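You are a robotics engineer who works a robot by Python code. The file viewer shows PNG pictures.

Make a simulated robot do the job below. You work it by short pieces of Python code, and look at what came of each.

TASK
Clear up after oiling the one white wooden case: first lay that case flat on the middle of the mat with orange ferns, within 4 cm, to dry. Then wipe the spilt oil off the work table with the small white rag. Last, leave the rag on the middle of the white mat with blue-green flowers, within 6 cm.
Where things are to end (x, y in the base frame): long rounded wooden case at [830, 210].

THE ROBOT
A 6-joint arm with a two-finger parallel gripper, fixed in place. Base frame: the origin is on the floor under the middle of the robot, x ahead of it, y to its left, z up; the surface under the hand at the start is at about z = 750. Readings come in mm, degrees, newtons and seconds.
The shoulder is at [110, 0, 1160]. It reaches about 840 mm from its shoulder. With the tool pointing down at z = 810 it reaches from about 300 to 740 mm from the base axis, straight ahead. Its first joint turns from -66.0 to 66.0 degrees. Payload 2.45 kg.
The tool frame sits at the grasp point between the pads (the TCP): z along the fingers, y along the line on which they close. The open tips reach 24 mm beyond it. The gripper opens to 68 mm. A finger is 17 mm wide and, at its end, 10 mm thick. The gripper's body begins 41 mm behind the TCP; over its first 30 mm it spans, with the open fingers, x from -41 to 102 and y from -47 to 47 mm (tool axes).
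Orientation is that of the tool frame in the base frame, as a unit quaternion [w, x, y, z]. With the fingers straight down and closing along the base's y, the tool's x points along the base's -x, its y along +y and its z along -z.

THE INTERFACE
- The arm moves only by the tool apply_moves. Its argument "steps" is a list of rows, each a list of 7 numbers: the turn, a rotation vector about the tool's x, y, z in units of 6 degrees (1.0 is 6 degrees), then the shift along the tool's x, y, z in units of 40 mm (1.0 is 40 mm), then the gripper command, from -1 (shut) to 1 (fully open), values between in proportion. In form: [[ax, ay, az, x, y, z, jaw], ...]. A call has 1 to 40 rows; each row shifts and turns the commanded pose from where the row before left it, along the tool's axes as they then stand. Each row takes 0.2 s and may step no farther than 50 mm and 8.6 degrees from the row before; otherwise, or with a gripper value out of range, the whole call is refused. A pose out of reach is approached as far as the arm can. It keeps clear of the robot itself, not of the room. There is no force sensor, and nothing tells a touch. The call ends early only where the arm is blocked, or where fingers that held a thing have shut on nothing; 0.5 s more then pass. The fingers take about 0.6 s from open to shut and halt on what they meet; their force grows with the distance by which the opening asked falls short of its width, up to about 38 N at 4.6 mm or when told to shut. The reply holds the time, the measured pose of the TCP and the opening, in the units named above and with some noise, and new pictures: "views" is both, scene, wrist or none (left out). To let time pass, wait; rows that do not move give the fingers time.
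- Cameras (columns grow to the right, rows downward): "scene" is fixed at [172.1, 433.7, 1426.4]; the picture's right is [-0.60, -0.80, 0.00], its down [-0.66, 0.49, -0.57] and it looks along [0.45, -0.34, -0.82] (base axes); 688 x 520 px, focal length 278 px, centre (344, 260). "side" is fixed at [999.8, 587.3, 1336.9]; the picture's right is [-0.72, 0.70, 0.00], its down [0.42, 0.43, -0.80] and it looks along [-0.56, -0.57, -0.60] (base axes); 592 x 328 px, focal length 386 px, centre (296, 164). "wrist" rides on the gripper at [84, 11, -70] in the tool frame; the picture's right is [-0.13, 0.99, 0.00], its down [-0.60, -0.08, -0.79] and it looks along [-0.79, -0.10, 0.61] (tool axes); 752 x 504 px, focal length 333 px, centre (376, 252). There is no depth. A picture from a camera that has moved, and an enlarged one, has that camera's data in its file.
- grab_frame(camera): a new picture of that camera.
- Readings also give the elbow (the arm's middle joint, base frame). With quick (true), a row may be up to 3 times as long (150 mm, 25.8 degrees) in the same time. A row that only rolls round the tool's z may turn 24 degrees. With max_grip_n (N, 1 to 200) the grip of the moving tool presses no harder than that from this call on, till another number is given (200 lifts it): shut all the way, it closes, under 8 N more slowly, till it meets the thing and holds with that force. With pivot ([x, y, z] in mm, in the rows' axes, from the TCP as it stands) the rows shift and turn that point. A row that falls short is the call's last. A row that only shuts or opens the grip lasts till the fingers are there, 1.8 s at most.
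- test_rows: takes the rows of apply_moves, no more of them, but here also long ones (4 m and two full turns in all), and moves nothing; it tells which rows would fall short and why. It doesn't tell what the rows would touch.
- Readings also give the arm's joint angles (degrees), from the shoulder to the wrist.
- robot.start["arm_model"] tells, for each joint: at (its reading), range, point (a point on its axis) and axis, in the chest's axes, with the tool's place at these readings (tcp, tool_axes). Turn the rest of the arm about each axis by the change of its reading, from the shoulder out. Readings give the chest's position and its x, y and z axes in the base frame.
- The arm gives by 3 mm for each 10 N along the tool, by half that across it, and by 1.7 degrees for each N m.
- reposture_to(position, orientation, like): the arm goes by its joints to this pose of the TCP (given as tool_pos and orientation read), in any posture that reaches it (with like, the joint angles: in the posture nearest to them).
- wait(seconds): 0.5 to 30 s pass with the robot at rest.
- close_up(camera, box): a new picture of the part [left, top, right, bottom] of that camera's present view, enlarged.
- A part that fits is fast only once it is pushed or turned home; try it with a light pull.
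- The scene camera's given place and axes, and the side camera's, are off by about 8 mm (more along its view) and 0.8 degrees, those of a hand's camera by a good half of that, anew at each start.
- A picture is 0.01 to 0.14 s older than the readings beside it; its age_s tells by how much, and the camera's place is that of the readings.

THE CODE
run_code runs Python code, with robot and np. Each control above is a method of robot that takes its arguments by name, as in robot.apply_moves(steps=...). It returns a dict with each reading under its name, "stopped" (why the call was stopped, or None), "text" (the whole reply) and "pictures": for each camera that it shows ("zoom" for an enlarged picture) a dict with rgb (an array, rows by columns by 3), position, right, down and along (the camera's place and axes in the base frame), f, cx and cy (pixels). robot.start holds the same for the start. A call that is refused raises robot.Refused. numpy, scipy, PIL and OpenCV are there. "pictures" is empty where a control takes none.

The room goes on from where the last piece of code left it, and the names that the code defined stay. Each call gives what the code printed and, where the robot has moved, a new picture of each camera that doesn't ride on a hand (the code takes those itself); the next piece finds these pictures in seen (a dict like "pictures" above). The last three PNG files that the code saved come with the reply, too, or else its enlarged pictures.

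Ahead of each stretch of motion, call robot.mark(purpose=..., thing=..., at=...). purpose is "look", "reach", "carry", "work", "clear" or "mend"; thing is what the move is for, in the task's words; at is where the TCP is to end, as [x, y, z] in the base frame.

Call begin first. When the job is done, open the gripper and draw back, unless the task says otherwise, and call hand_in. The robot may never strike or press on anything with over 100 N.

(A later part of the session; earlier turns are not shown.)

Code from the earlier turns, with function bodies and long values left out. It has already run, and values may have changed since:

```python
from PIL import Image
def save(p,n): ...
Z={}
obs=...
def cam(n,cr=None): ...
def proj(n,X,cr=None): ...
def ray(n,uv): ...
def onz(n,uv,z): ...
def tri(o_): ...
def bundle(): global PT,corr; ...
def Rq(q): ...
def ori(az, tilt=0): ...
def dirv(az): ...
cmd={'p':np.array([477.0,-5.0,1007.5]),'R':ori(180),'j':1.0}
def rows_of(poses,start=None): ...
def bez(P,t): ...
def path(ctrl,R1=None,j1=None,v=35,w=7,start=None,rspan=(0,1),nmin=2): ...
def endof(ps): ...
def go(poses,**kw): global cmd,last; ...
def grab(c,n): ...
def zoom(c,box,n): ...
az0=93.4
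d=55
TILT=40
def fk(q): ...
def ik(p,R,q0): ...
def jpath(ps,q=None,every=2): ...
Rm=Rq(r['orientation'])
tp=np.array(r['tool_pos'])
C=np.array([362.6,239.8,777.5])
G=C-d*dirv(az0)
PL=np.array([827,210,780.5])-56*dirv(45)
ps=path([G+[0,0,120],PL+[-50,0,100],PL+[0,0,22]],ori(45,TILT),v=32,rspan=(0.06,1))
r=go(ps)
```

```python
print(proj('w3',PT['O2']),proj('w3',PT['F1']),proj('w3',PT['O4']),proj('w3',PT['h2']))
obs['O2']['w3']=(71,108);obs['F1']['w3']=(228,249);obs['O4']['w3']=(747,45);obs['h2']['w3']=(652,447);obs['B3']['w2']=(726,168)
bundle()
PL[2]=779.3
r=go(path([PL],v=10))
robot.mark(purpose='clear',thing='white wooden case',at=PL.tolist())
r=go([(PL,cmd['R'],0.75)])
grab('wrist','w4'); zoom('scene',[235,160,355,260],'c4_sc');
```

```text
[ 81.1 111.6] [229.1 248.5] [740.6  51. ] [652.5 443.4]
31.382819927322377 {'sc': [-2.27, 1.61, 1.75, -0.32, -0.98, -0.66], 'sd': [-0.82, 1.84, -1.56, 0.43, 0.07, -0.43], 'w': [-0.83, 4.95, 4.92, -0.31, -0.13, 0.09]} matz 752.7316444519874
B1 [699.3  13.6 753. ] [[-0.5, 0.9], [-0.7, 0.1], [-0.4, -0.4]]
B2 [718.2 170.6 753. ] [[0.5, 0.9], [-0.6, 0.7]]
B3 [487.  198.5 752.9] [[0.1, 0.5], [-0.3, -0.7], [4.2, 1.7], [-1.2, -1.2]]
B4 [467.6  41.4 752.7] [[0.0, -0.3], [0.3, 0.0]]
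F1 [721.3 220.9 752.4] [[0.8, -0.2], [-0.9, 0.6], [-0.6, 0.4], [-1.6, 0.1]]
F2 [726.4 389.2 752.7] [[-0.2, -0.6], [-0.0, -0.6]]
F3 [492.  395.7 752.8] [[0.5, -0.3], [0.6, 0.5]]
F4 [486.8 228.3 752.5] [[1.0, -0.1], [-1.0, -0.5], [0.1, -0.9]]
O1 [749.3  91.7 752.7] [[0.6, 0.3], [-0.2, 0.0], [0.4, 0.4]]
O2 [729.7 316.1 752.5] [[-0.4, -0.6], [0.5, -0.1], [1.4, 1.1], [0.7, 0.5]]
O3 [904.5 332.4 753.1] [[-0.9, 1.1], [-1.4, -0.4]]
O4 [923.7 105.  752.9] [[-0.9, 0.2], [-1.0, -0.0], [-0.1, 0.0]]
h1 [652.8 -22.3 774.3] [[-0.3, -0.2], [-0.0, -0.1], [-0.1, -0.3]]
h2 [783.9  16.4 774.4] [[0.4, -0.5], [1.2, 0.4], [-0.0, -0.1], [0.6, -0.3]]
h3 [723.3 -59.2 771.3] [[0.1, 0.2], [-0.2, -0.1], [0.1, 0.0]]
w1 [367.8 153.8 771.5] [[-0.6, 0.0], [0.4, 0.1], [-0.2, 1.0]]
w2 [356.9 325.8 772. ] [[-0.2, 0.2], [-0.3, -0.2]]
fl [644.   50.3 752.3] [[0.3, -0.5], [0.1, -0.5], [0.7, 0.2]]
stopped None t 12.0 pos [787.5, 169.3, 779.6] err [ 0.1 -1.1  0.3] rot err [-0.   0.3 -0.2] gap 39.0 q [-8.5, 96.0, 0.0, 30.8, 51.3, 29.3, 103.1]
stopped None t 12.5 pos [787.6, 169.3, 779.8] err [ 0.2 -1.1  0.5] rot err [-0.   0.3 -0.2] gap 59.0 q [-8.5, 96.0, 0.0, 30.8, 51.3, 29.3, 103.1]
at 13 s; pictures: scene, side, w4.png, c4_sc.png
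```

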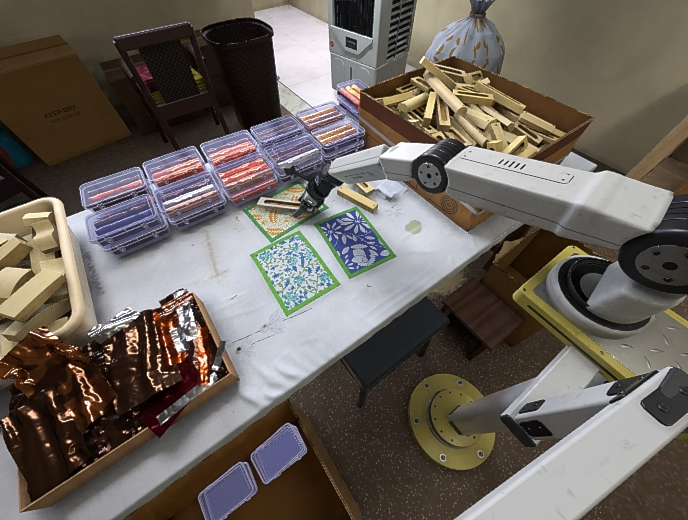

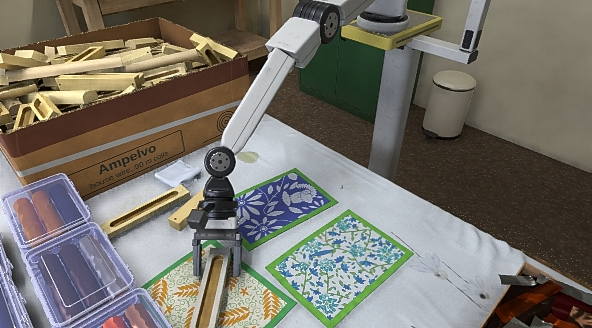

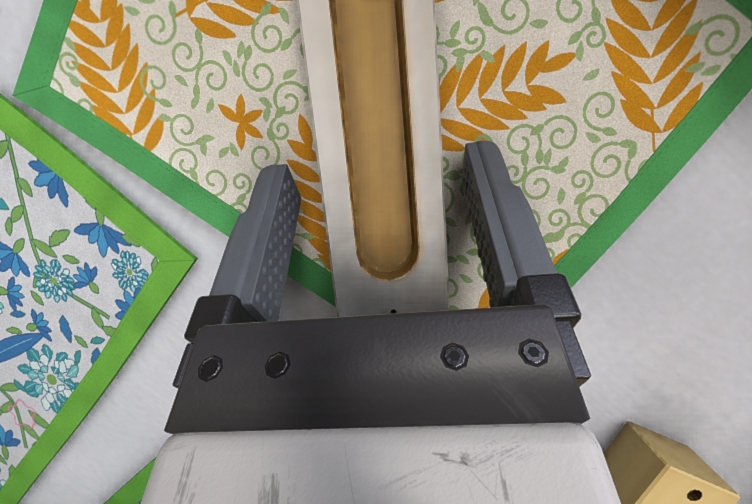

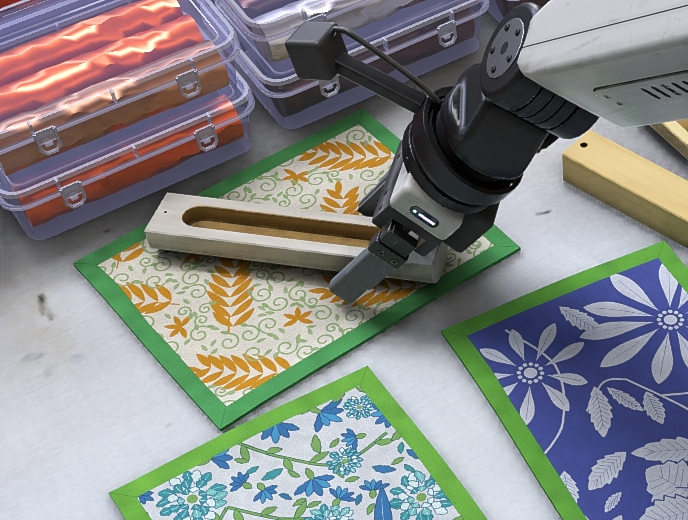

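```python
ft={'botcorner':{'rag_sc2':(227,411),'rag_sd2':(426,227),'rag_w2':(498,153)},
'loop':{'rag_sc2':(332,380),'rag_sd2':(456,141),'rag_w2':(398,135)},
'far':{'rag_sc2':(293,128),'rag_sd2':(111,183),'rag_w2':(228,447)},
'nearlow':{'rag_sc2':(533,268),'rag_sd2':(301,70)},
'nearup':{'rag_sc2':(506,262),'rag_sd2':(287,83)},
'fold':{'rag_sc2':(130,268),'rag_sd2':(297,243),'rag_w2':(525,362)},
'dip':{'rag_sc2':(192,323),'rag_sd2':(340,232),'rag_w2':(497,285)},
'smudge':{'rag_sc2':(403,478),'rag_sd2':(505,145)}}
for k,o in ft.items():
    X=tri(o); print(k,X,[np.round(proj(n,X)-uv,0).tolist() for n,uv in o.items()])
print('box',onz('rag_sc',(200,0),750),onz('rag_sc',(688,395),750),onz('rag_sd',(0,170),750),onz('rag_sd',(373,0),750))
print('rim',tri({'s0':(491,194),'d0':(247,56)}))
for uv in [(247,56),(120,93),(0,136)]:
    o,dd=ray('d0',uv); print(o+dd*(-197-o[1])/dd[1])
for uv in [(360,91),(492,178),(491,194)]:
    o,dd=ray('s0',uv); print(o+dd*(-197-o[1])/dd[1])
print('open case near end',onz('rag_w2',(573,380),771),onz('rag_w2',(740,364),771))
oil=np.array([onz('rag_w',uv,750.3) for uv in [(236,105),(255,62),(290,34),(330,48),(363,100),(345,138),(295,156),(255,140)]]);print(oil,oil.mean(0))
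zoom('scene',[375,195,465,265],'oil_sc'); zoom('scene',[60,180,460,480],'table_sc');
```

```text
botcorner [671.4 -83.3 750.9] [[-1.0, -0.0], [-0.0, -1.0], [-0.0, -1.0]]
loop [649.6 -96.3 769.3] [[-5.0, 6.0], [-3.0, -4.0], [-2.0, -1.0]]
far [ 738.9 -161.9  761. ] [[-3.0, -1.0], [1.0, -0.0], [-4.0, -1.0]]
nearlow [ 659.3 -179.7  757.7] [[-0.0, 1.0], [-1.0, -1.0]]
nearup [ 666.4 -176.9  756.7] [[0.0, -0.0], [0.0, 0.0]]
fold [714.9 -85.6 767.4] [[3.0, 0.0], [-1.0, 0.0], [4.0, 0.0]]
dip [697.3 -90.  759.9] [[-6.0, -3.0], [1.0, -1.0], [-5.0, -5.0]]
smudge [ 626.5 -105.5  748.9] [[-1.0, 2.0], [-1.0, -1.0]]
box [ 935.4 -201.1  750. ] [ 463.  -196.3  750. ] [ 778.4 -197.7  750. ] [ 493.3 -197.6  750. ]
rim [ 401.6 -197.6  938.3]
[ 414.6 -197.   959. ]
[ 751.8 -197.   968. ]
[ 974.8 -197.   959.4]
[ 968.2 -197.   961. ]
[ 418.6 -197.   955.2]
[ 400.8 -197.   915. ]
open case near end [717.7 -76.4 771. ] [717.6 -40.6 771. ]
[[ 520.3 -110.1  750.3]
 [ 504.2  -94.6  750.3]
 [ 495.9  -75.5  750.3]
 [ 503.3  -59.7  750.3]
 [ 526.1  -50.1  750.3]
 [ 541.7  -62.9  750.3]
 [ 546.9  -89.9  750.3]
 [ 536.8 -107.   750.3]] [521.9 -81.2 750.3]
at 13 s; pictures: oil_sc.png, table_sc.png
```

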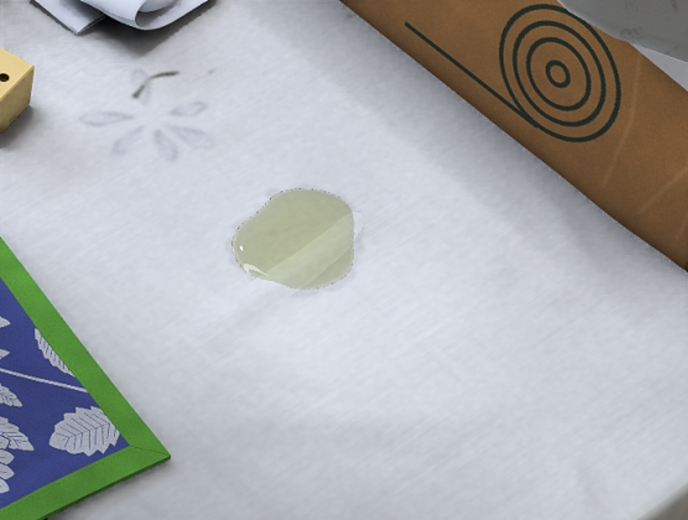

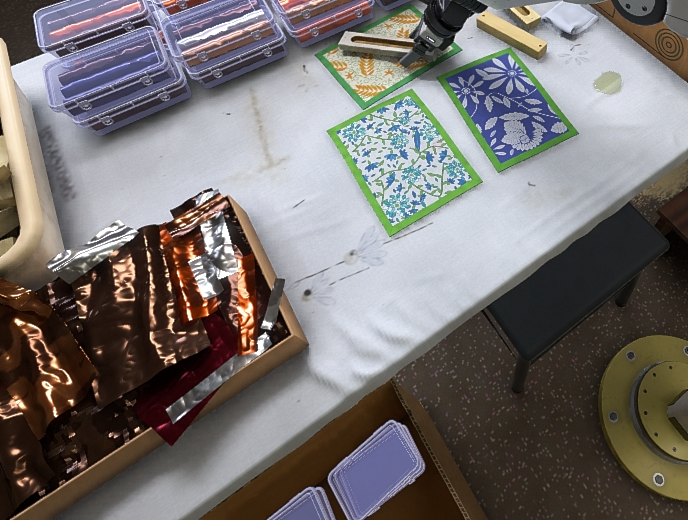

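```python
RG=np.array([699.,-128.5,777]); RR=ori(189)
preR=RG+[0,0,62]
pa=path([PL+[-25,-25,110],preR+[0,60,90],preR+[0,0,60],preR],RR,j1=2*47/68-1,v=35,w=8.4,rspan=(0.11,0.95))
# keep the opening until the fingers are clear of the case
pa=[(p,R,(0.75 if i<6 else 0.75+(2*47/68-1-0.75)*min(1,(i-5)/3))) for i,(p,R,j) in enumerate(pa)]
print(len(pa)); print(robot.test_rows(steps=rows_of(pa))['text'])
q=np.array(last['joint angles'])
for i,(p,R,j) in enumerate(pa):
    q,e=ik(p,R,q); pts=fk(q)[2]; print(i,p,'wrist',pts[5],q,round(e,1),round(j,2))
```

```text
28
every row is in reach
0 [786.1 169.  784.8] wrist [705.7  88.6 920.4] [ -8.4  94.2  -0.   33.6  53.   28.7 101.1] 0.0 0.75
1 [784.3 166.6 791.7] wrist [703.9  86.2 927.4] [-8.2 91.9 -0.  37.1 54.8 28.1 98.9] 0.0 0.75
2 [782.  162.9 799.9] wrist [701.6  82.5 935.5] [-7.9 89.3 -0.  40.9 56.8 27.6 96.4] 0.0 0.75
3 [779.1 157.8 808.9] wrist [698.7  77.4 944.6] [-7.5 86.6 -0.  44.9 58.8 27.2 93.7] 0.0 0.75
4 [775.8 151.  818.4] wrist [696.5  69.9 954.3] [-6.8 84.1 -0.  48.3 60.1 27.7 90.6] 0.0 0.75
5 [771.9 142.5 828. ] wrist [698.5  58.5 965.4] [-5.7 82.3 -0.  49.8 58.2 30.5 85.9] 0.0 0.75
6 [767.7 132.4 837.5] wrist [700.8  45.9 976.7] [-4.4 80.7 -0.  50.9 55.7 33.7 81.1] 0.0 0.63
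7 [763.2 120.8 846.7] wrist [703.4  32.6 988. ] [-3.1 79.2 -0.  51.7 52.8 37.  76.3] 0.0 0.5
8 [758.5 107.9 855.3] wrist [706.2  18.8 999.1] [-1.8 78.  -0.  52.1 49.6 40.5 71.4] 0.0 0.38
9 [753.5  93.8 863.4] wrist [ 709.3    4.8 1009.9] [-0.4 76.9 -0.  52.1 46.1 44.1 66.3] 0.0 0.38
10 [748.5  78.7 870.8] wrist [ 712.3   -9.  1020.2] [ 0.9 76.1 -0.  51.8 42.5 47.6 60.9] 0.0 0.38
11 [743.4  62.8 877.4] wrist [ 715.1  -22.4 1029.9] [ 2.1 75.4 -0.  51.4 38.8 51.  55.3] 0.0 0.38
12 [738.4  46.3 883.1] wrist [ 717.6  -35.1 1038.9] [ 3.3 74.8 -0.  50.8 35.1 54.1 49.4] 0.0 0.38
13 [733.4  29.3 888. ] wrist [ 719.6  -47.2 1047. ] [ 4.4 74.3  0.  50.2 31.5 56.9 43.3] 0.0 0.38
14 [728.6  12.  892. ] wrist [ 720.9  -58.6 1054.1] [ 5.5 73.9  0.  49.7 27.9 59.3 36.9] 0.0 0.38
15 [723.9  -5.3 895. ] wrist [ 721.4  -69.2 1060. ] [ 6.5 73.5  0.  49.3 24.3 61.1 30.4] 0.0 0.38
16 [719.4 -22.6 896.9] wrist [ 721.   -79.1 1064.7] [ 7.4 73.1  0.  49.3 20.9 62.2 23.8] 0.0 0.38
17 [715.3 -39.6 897.7] wrist [ 719.9  -88.3 1067.8] [ 8.3 72.8  0.  49.5 17.6 62.8 17.3] 0.0 0.38
18 [711.4 -56.1 897.2] wrist [ 717.9  -96.9 1069.3] [ 9.1 72.4  0.  49.9 14.5 62.7 10.8] 0.0 0.38
19 [708.  -71.9 895.3] wrist [ 715.3 -104.8 1069. ] [ 9.8 72.1  0.  50.5 11.5 62.1  4.5] 0.0 0.38
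20 [705.  -86.6 891.8] wrist [ 712.2 -112.  1066.8] [10.6 72.   0.  51.2  8.8 60.9 -1.5] 0.0 0.38
21 [702.6 -99.9 886.5] wrist [ 708.9 -118.2 1062.4] [11.2 72.1  0.  51.9  6.4 59.4 -7. ] 0.0 0.38
22 [ 700.9 -111.   879.3] wrist [ 705.6 -122.9 1055.8] [ 11.7  72.4   0.   52.4   4.1  57.5 -12. ] 0.0 0.38
23 [ 699.8 -119.3  870.5] wrist [ 702.6 -125.5 1047.4] [ 12.   73.    0.   52.9   2.2  55.5 -16.4] 0.0 0.38
24 [ 699.2 -124.5  861.1] wrist [ 700.  -125.9 1038.1] [ 12.1  73.7   0.   53.2   0.5  53.4 -20. ] 0.0 0.38
25 [ 699.  -127.2  852.3] wrist [ 699.1 -127.1 1029.3] [ 12.2  74.8   0.   52.6  -0.   52.5 -21.2] 0.0 0.38
26 [ 699.  -128.3  844.8] wrist [ 699.  -128.2 1021.8] [ 12.3  75.9   0.   51.8  -0.   52.3 -21.3] 0.0 0.38
27 [ 699.  -128.5  839. ] wrist [ 699.  -128.4 1016. ] [ 12.3  76.8   0.   51.1  -0.   52.1 -21.3] 0.0 0.38
at 13 s; pictures: scene, side
```

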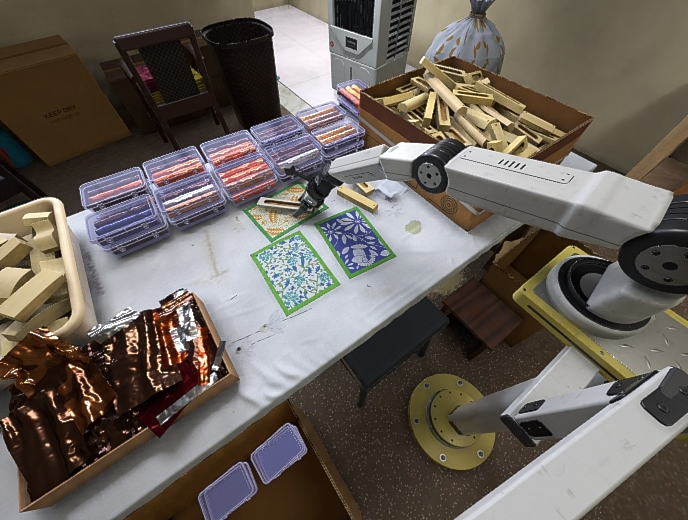

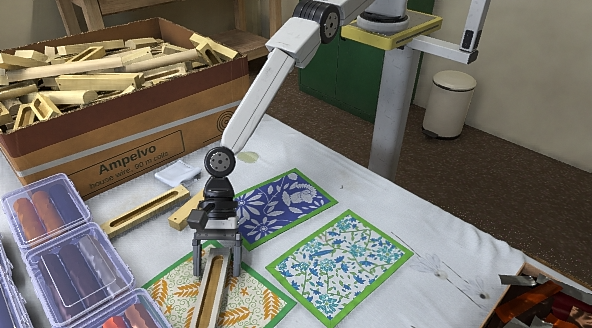

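```python
robot.mark(purpose='reach',thing='small white rag',at=RG.tolist())
r=go(pa)
grab('wrist','w5'); zoom('scene',[335,105,455,215],'r5_sc'); zoom('side',[80,30,300,200],'r5_sd');
```

```text
stopped None t 18.5 pos [700.4, -128.7, 838.4] err [ 1.4 -0.2 -0.6] rot err [-0.2 -0.   0.1] gap 46.3 q [12.2, 77.1, 0.0, 50.7, -0.2, 52.2, -21.2]
at 19 s; pictures: scene, side, w5.png, r5_sc.png, r5_sd.png
```

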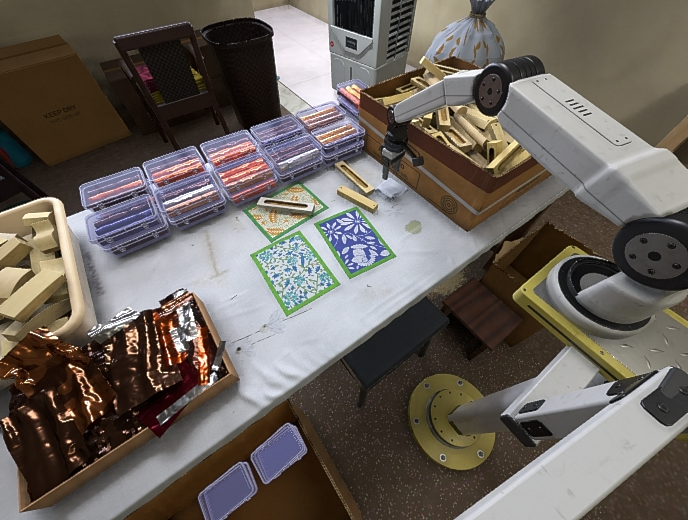

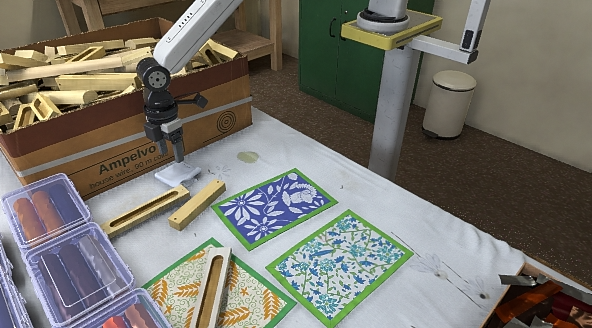

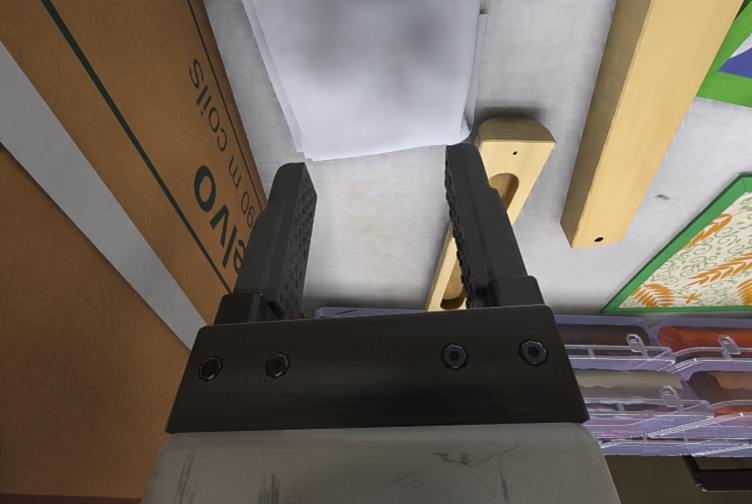

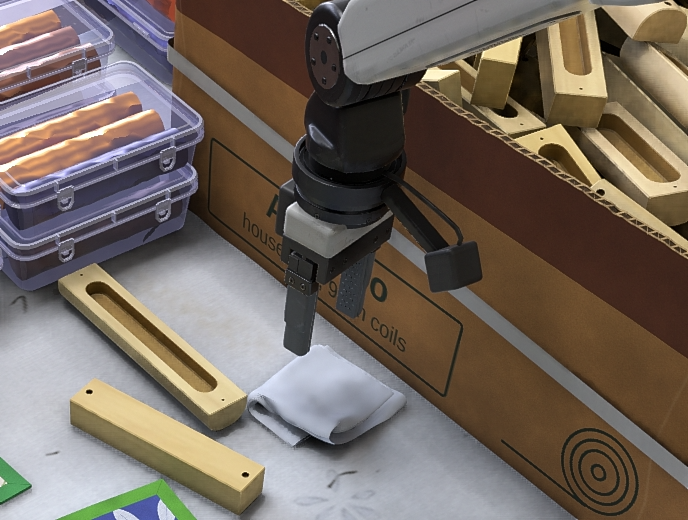

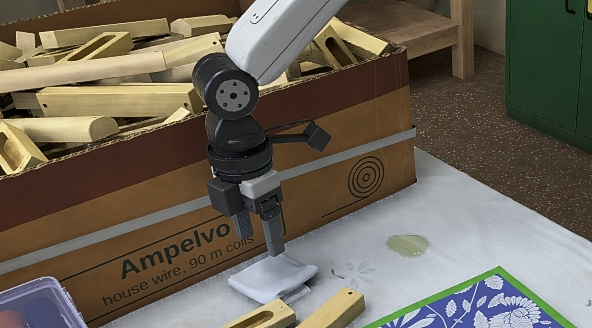

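```python
print(proj('w5',PT['h2']),proj('w5',PT['h3']))
obs['h2']['w5']=(599,240);obs['h3']['w5']=(515,153)
import io,contextlib
bundle()
for uv in [(313,160),(252,0),(480,0),(468,135)]: print(onz('w5',uv,761))
print('box',onz('w5',(205,0),750),onz('w5',(264,190),750))
zoom('scene',[235,160,355,260],'c5_sc')
import cv2
im=Z['r5_sc']['rgb'].copy()
for s in (-1,1):
    q=np.array([proj('r5_sc',np.array([700,-128.5,784])+RR.apply([x,s*y,24])) for x,y in [(-8.5,23),(8.5,23),(8.5,33),(-8.5,33)]]); cv2.polylines(im,[q.astype(np.int32)],True,(255,0,0),1)
Image.fromarray(im).save('ov.png')
```

```text
[598.5 241. ] [513.6 155.5]
32.153459128227894 {'sc': [-1.65, 1.21, 2.32, -0.35, -1.0, -0.66], 'sd': [-1.09, 2.44, -0.37, 0.47, 0.09, -0.44], 'w': [-1.0, 5.59, 5.35, -0.19, -0.11, 0.09]} matz 752.6046882331694
B1 [699.   13.5 752.9] [[-0.6, 0.9], [-0.8, 0.1], [-0.4, -0.4]]
B2 [717.9 170.5 752.9] [[0.4, 0.9], [-0.6, 0.7]]
B3 [486.8 198.1 752.7] [[0.2, 0.5], [-0.4, -0.7], [4.0, 1.9], [-1.1, -1.4]]
B4 [467.4  41.2 752.6] [[0.0, -0.2], [0.3, 0.0]]
F1 [721.  220.8 752.3] [[0.7, -0.3], [-1.0, 0.6], [-0.6, 0.4], [-1.7, 0.1]]
F2 [726.1 388.9 752.6] [[-0.3, -0.6], [-0.1, -0.6]]
F3 [491.8 395.3 752.6] [[0.5, -0.3], [0.6, 0.5]]
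F4 [486.6 228.  752.4] [[1.0, -0.1], [-1.1, -0.4], [0.0, -0.9]]
O1 [748.9  91.7 752.6] [[0.6, 0.3], [-0.3, 0.0], [0.4, 0.4]]
O2 [729.4 315.9 752.4] [[-0.4, -0.6], [0.5, -0.1], [1.3, 1.1], [0.7, 0.6]]
O3 [903.9 332.1 752.9] [[-0.8, 1.2], [-1.3, -0.3]]
O4 [923.3 104.8 752.7] [[-0.9, 0.0], [-1.1, 0.4], [-0.2, 0.1]]
h1 [652.6 -22.2 774.2] [[-0.4, -0.3], [-0.1, -0.2], [-0.0, -0.6]]
h2 [783.5  16.4 774.1] [[0.4, -0.4], [1.1, 0.5], [-0.0, -0.2], [0.7, -0.2], [0.2, -0.1]]
h3 [722.7 -59.  771.1] [[0.1, 0.4], [0.2, -0.2], [0.2, -0.3], [-0.2, 0.6]]
w1 [367.7 153.5 771.4] [[-0.6, 0.0], [0.4, 0.0], [-0.2, 0.9]]
w2 [356.8 325.4 771.9] [[-0.2, 0.2], [-0.3, -0.2]]
fl [643.8  50.2 752.2] [[0.2, -0.6], [-0.0, -0.5], [0.7, -0.0]]
[ 737.4 -161.   761. ]
[ 666.3 -174.8  761. ]
[663.9 -90.8 761. ]
[719.7 -81.3 761. ]
box [ 670.  -196.8  750. ] [ 769.9 -197.2  750. ]
at 19 s; pictures: c5_sc.png, ov.png
```

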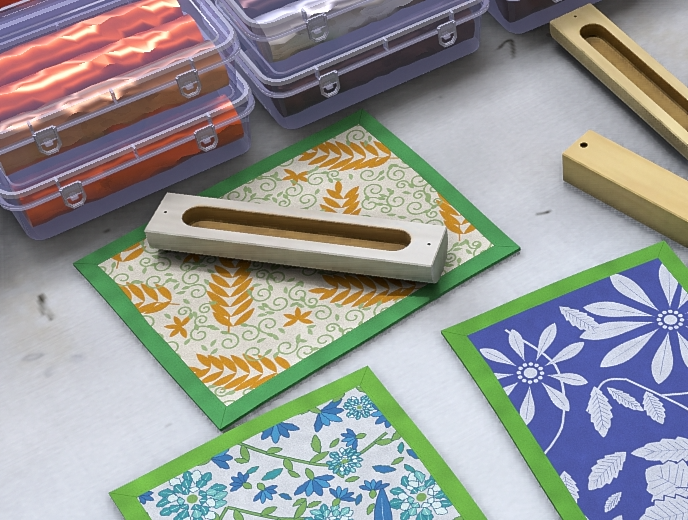

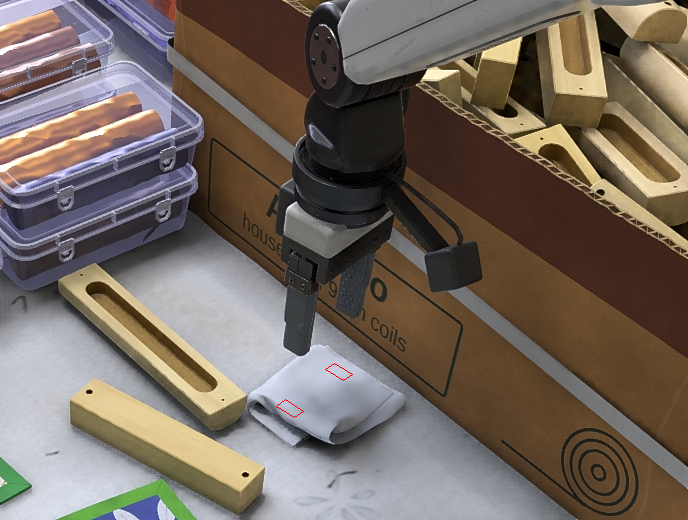

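```python
RG=np.array([697.5,-128.5,776.5])
robot.mark(purpose='reach',thing='small white rag',at=RG.tolist())
r=go(path([RG],v=16))
grab('wrist','w6'); zoom('scene',[355,145,435,215],'r6_sc'); zoom('side',[120,110,250,205],'r6_sd');
```

```text
stopped None t 20.0 pos [698.3, -128.1, 780.2] err [0.8 0.4 3.7] rot err [-0.1 -0.1  0.2] gap 46.3 q [12.3, 86.5, 0.0, 42.6, -0.1, 50.8, -21.3]
at 20 s; pictures: scene, side, w6.png, r6_sc.png, r6_sd.png
```

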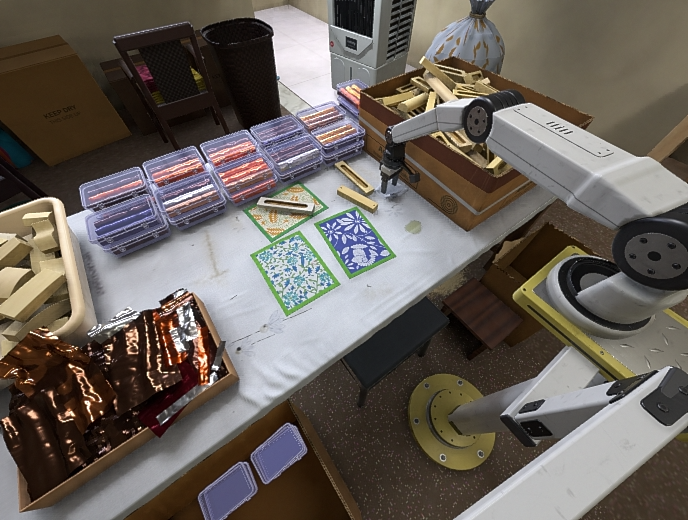

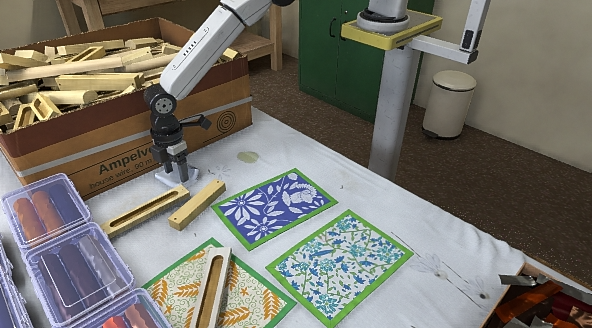

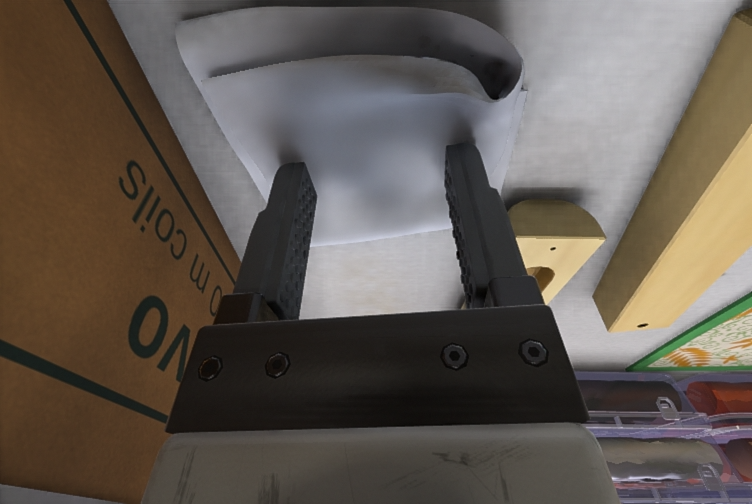

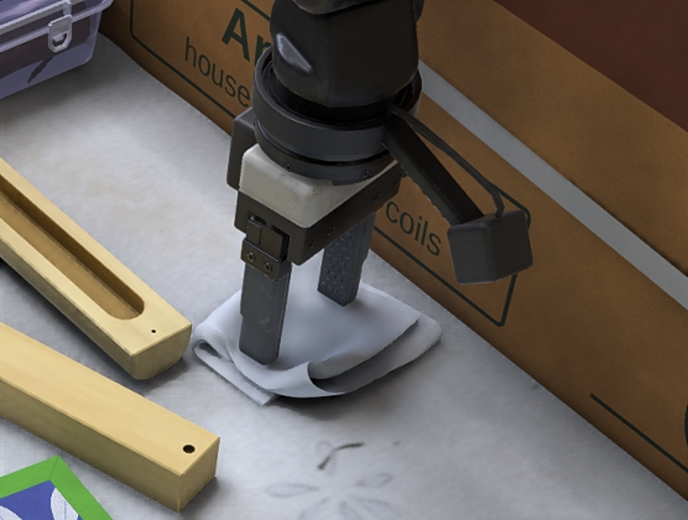

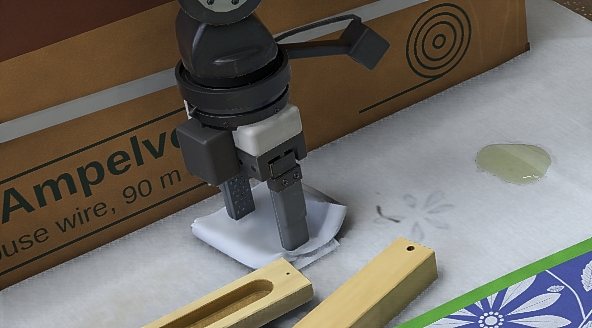

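```python
r=go([(RG,RR,-1.0)])
grab('wrist','w7'); zoom('scene',[355,145,435,215],'r7_sc'); zoom('side',[120,110,250,205],'r7_sd');
```

```text
stopped None t 21.9 pos [698.0, -129.5, 779.4] err [ 0.5 -1.   2.9] rot err [ 0.3 -0.4 -0.1] gap 3.5 q [12.5, 86.3, 0.0, 42.9, 0.3, 50.4, -21.7]
at 22 s; pictures: scene, side, w7.png, r7_sc.png, r7_sd.png
```

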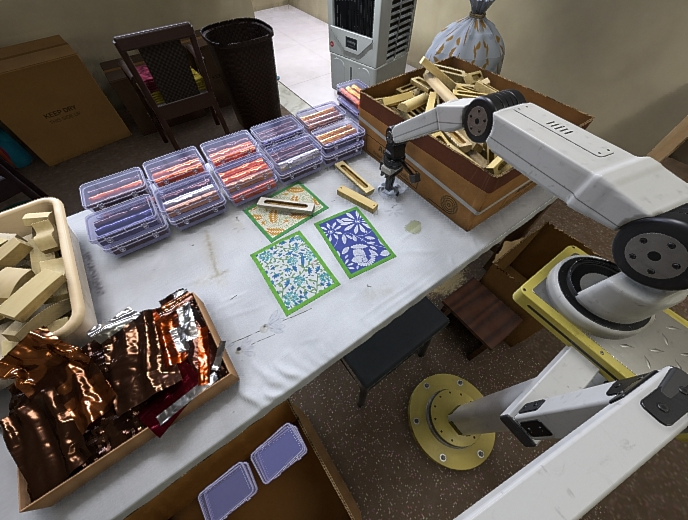

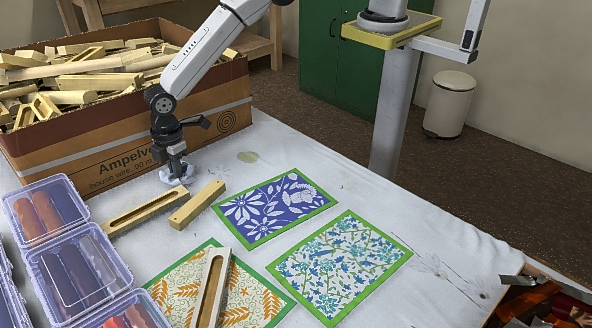

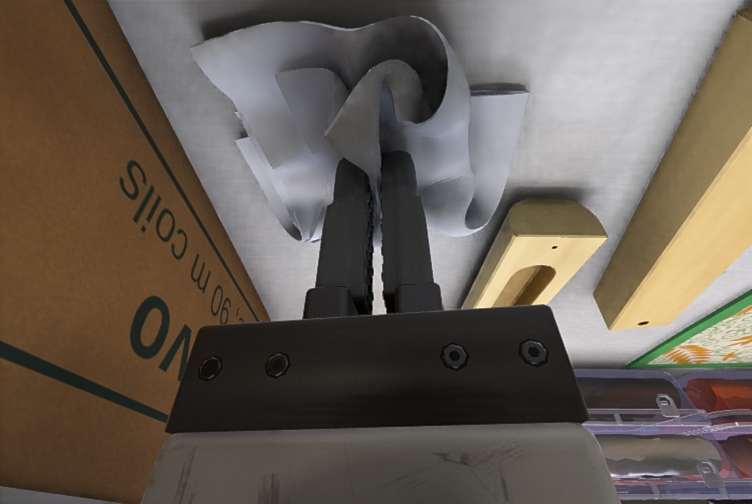

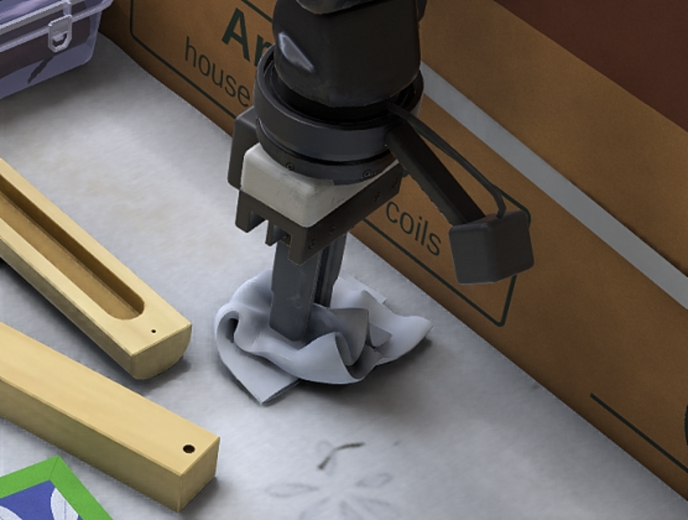

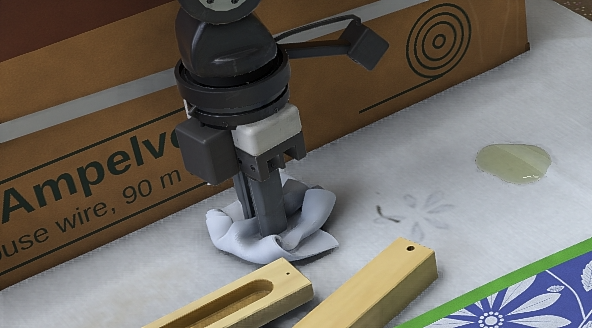

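```python
A=np.array([590,-88,779.0])
robot.mark(purpose='carry',thing='small white rag',at=A.tolist())
ps=path([[660,-128,780.5],[630,-95,779],A],v=18)
ps=[(np.array([p[0],p[1],min(779.0,776.5+1.3*(i+1))]),R,j) for i,(p,R,j) in enumerate(ps)]
r=go(ps)
grab('wrist','w8'); zoom('scene',[360,160,450,245],'r8_sc'); zoom('side',[150,100,290,200],'r8_sd');
```

```text
stopped None t 24.2 pos [590.9, -87.2, 778.3] err [ 0.9  0.8 -0.7] rot err [ 0.1  0.  -0.1] gap 3.5 q [10.4, 68.8, 0.0, 84.0, 0.4, 27.1, -19.8]
at 24 s; pictures: scene, side, w8.png, r8_sc.png, r8_sd.png
```

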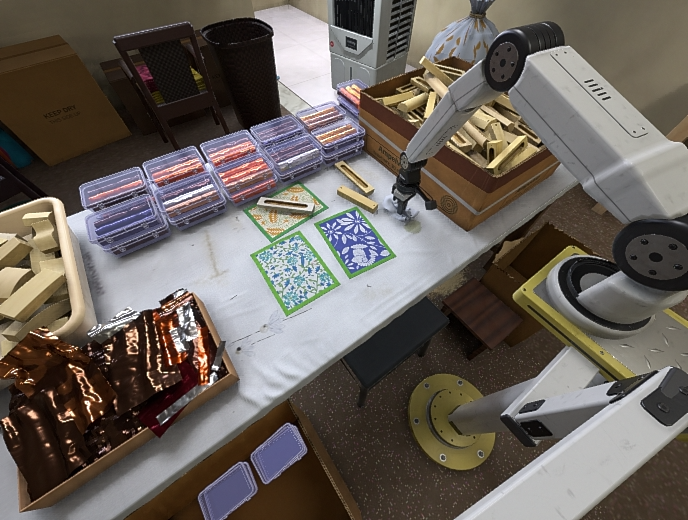

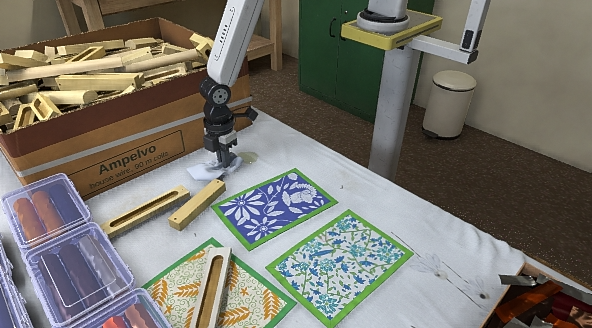

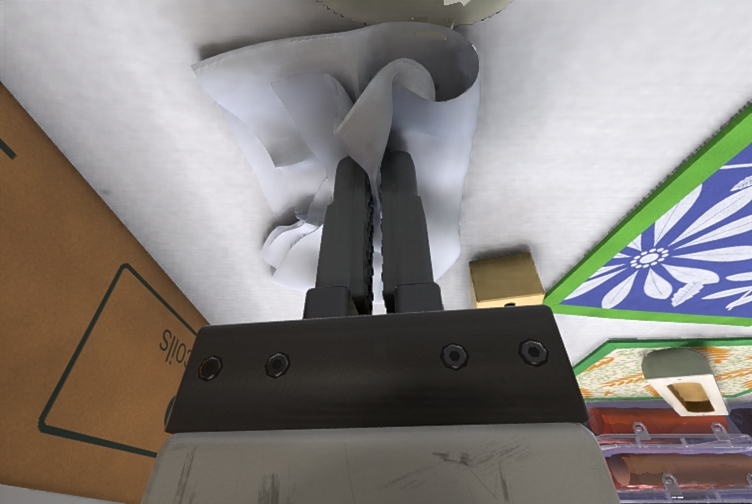

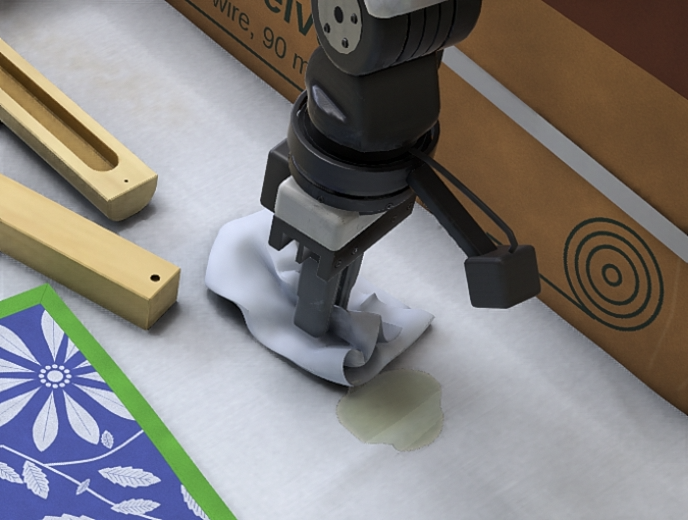

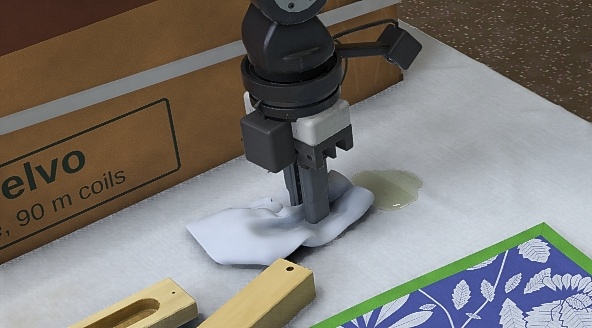

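```python
B=np.array([440,-72,775.0])
robot.mark(purpose='work',thing='spilt oil',at=B.tolist())
ps=path([[570,-68,775],[560,-72,775],[520,-72,775],B],v=14)
ps=[(np.array([p[0],p[1],max(775.0,779-1.4*(i+1))]),R,j) for i,(p,R,j) in enumerate(ps)]
r=go(ps)
grab('wrist','w9'); zoom('scene',[375,190,465,270],'r9_sc'); zoom('side',[200,100,340,200],'r9_sd');
```

```text
stopped None t 27.6 pos [441.4, -71.2, 777.8] err [1.4 0.8 2.8] rot err [-0.1 -0.2  0.1] gap 3.5 q [12.3, 59.7, 0.0, 116.7, 0.7, 3.4, -22.1]
at 28 s; pictures: scene, side, w9.png, r9_sc.png, r9_sd.png
```

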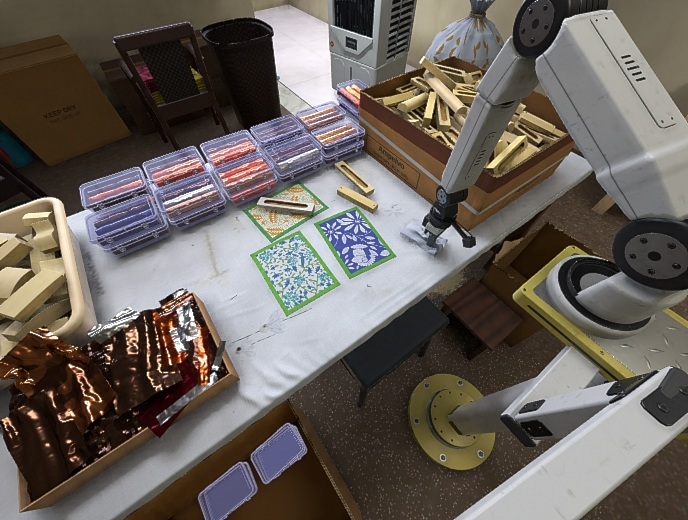

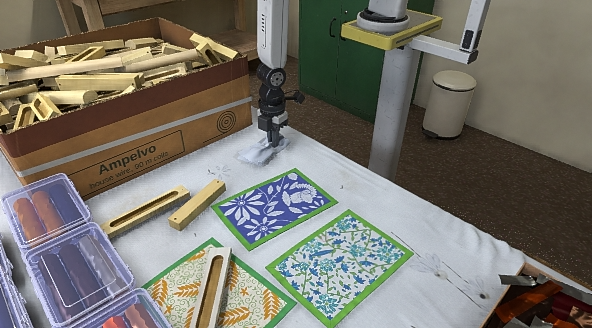

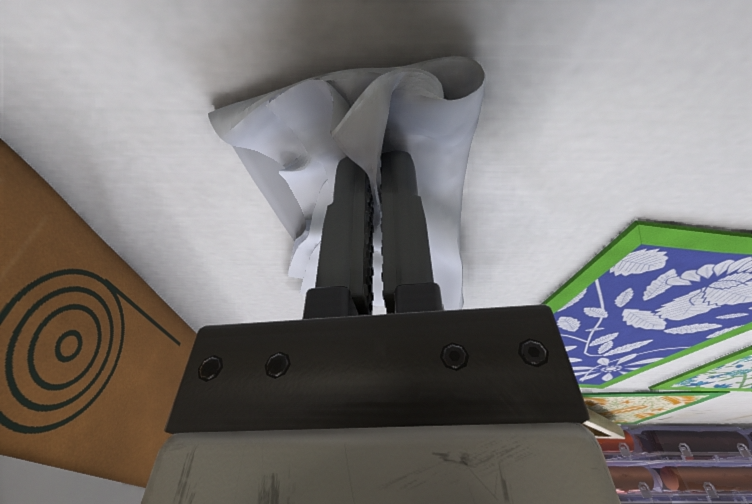

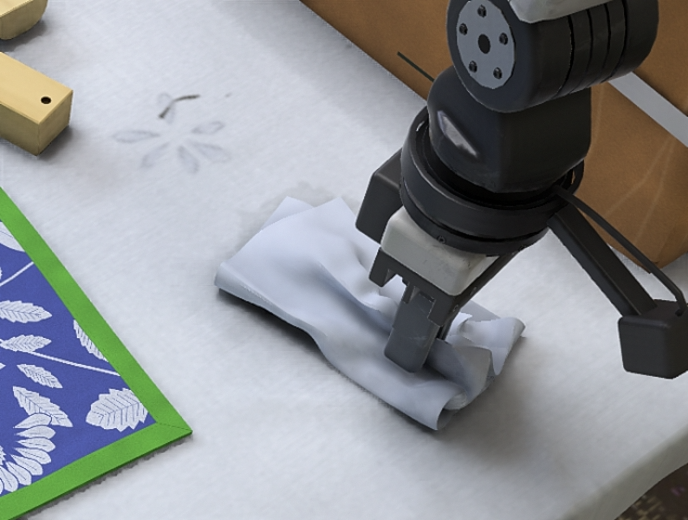

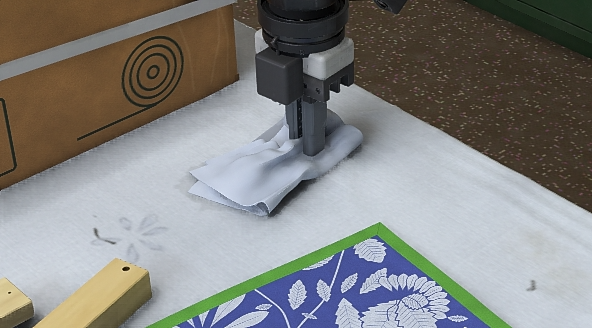

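```python
zoom('scene',[390,205,445,250],'r9b_sc'); zoom('side',[220,135,300,180],'r9b_sd');
def ortho(n,x0=400,x1=620,y0=-180,y1=20,s=3,z=750.3):
    xs=np.arange(x1,x0,-1/s); ys=np.arange(y1,y0,-1/s)
    X,Y=np.meshgrid(xs,ys,indexing='ij'); uv=proj(n,np.stack([X,Y,X*0+z],-1)).astype(np.float32)
    im=cv2.remap(np.ascontiguousarray(Z[n]['rgb']),uv[...,0],uv[...,1],cv2.INTER_LINEAR)
    im=np.clip((im.astype(float)-130)*2.4,0,255).astype(np.uint8)
    for x in range(x0,x1,20): cv2.putText(im,str(x),(0,int((x1-x)*s)),0,0.4,(255,0,0))
    for y in range(y0,y1,20): cv2.putText(im,'|'+str(y),(int((y1-y)*s),12),0,0.4,(255,0,0))
    return im
Image.fromarray(np.hstack([ortho('oil_sc'),ortho('r9_sc')])).save('o.png')
```

```text
at 28 s; pictures: r9b_sc.png, r9b_sd.png, o.png
```

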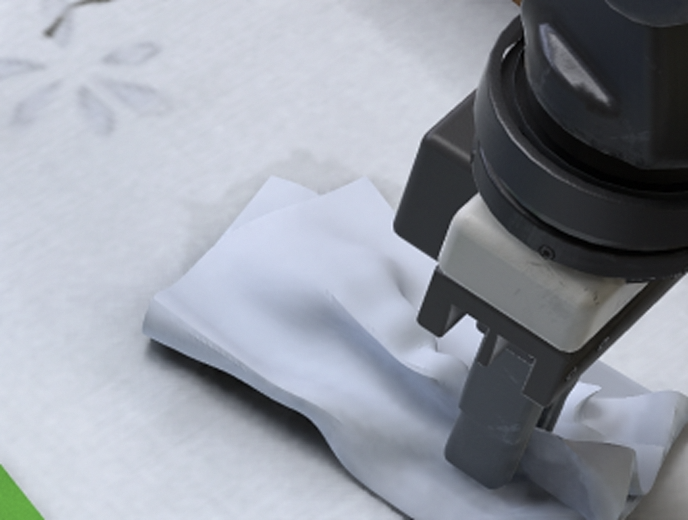

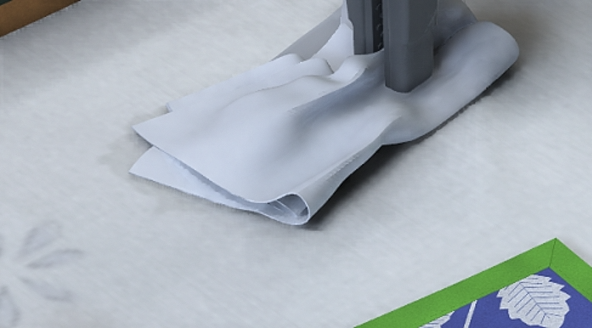

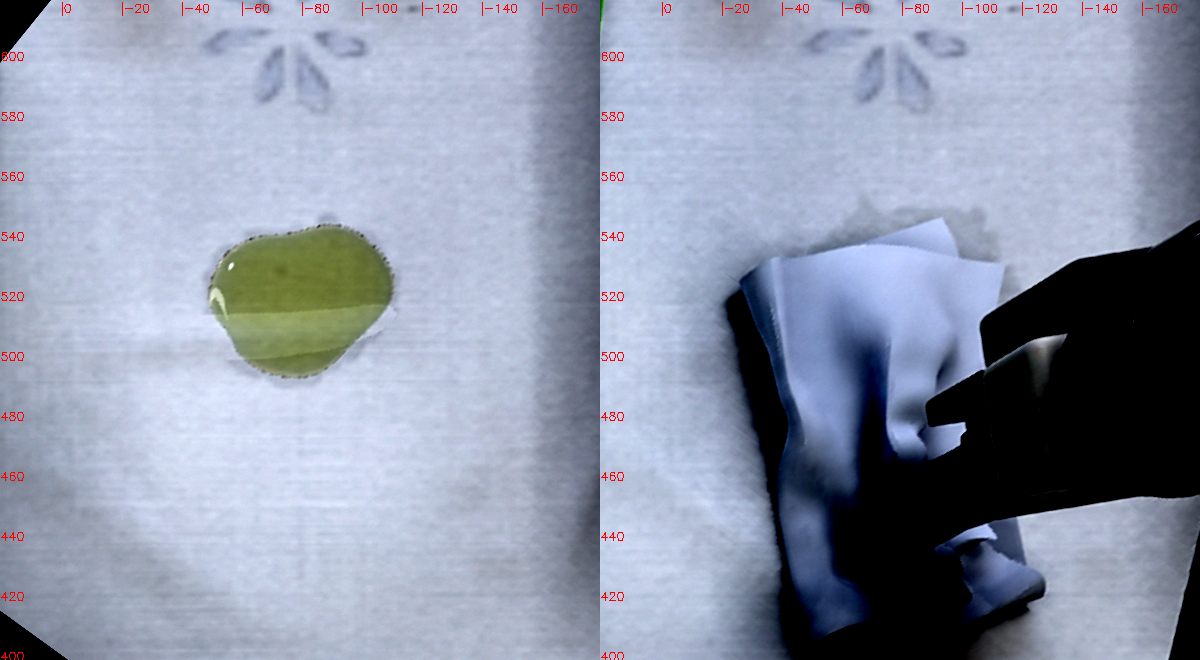

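```python
B2=np.array([592,-101,775.0])
robot.mark(purpose='work',thing='spilt oil',at=B2.tolist())
r=go(path([[445,-105,775],[480,-96,775],[520,-95,775],B2],v=14))
grab('wrist','w10'); zoom('scene',[365,175,455,255],'r10_sc'); zoom('side',[160,105,310,205],'r10_sd');
Image.fromarray(np.hstack([ortho('r10_sc'),ortho('r10_sd')])).save('o.png')
```

```text
stopped None t 32.1 pos [591.3, -100.9, 777.4] err [-0.7  0.1  2.4] rot err [-0.   0.3  0.1] gap 3.5 q [11.8, 69.5, 0.0, 82.6, 0.0, 28.2, -20.9]
at 32 s; pictures: scene, side, r10_sc.png, r10_sd.png, o.png
```

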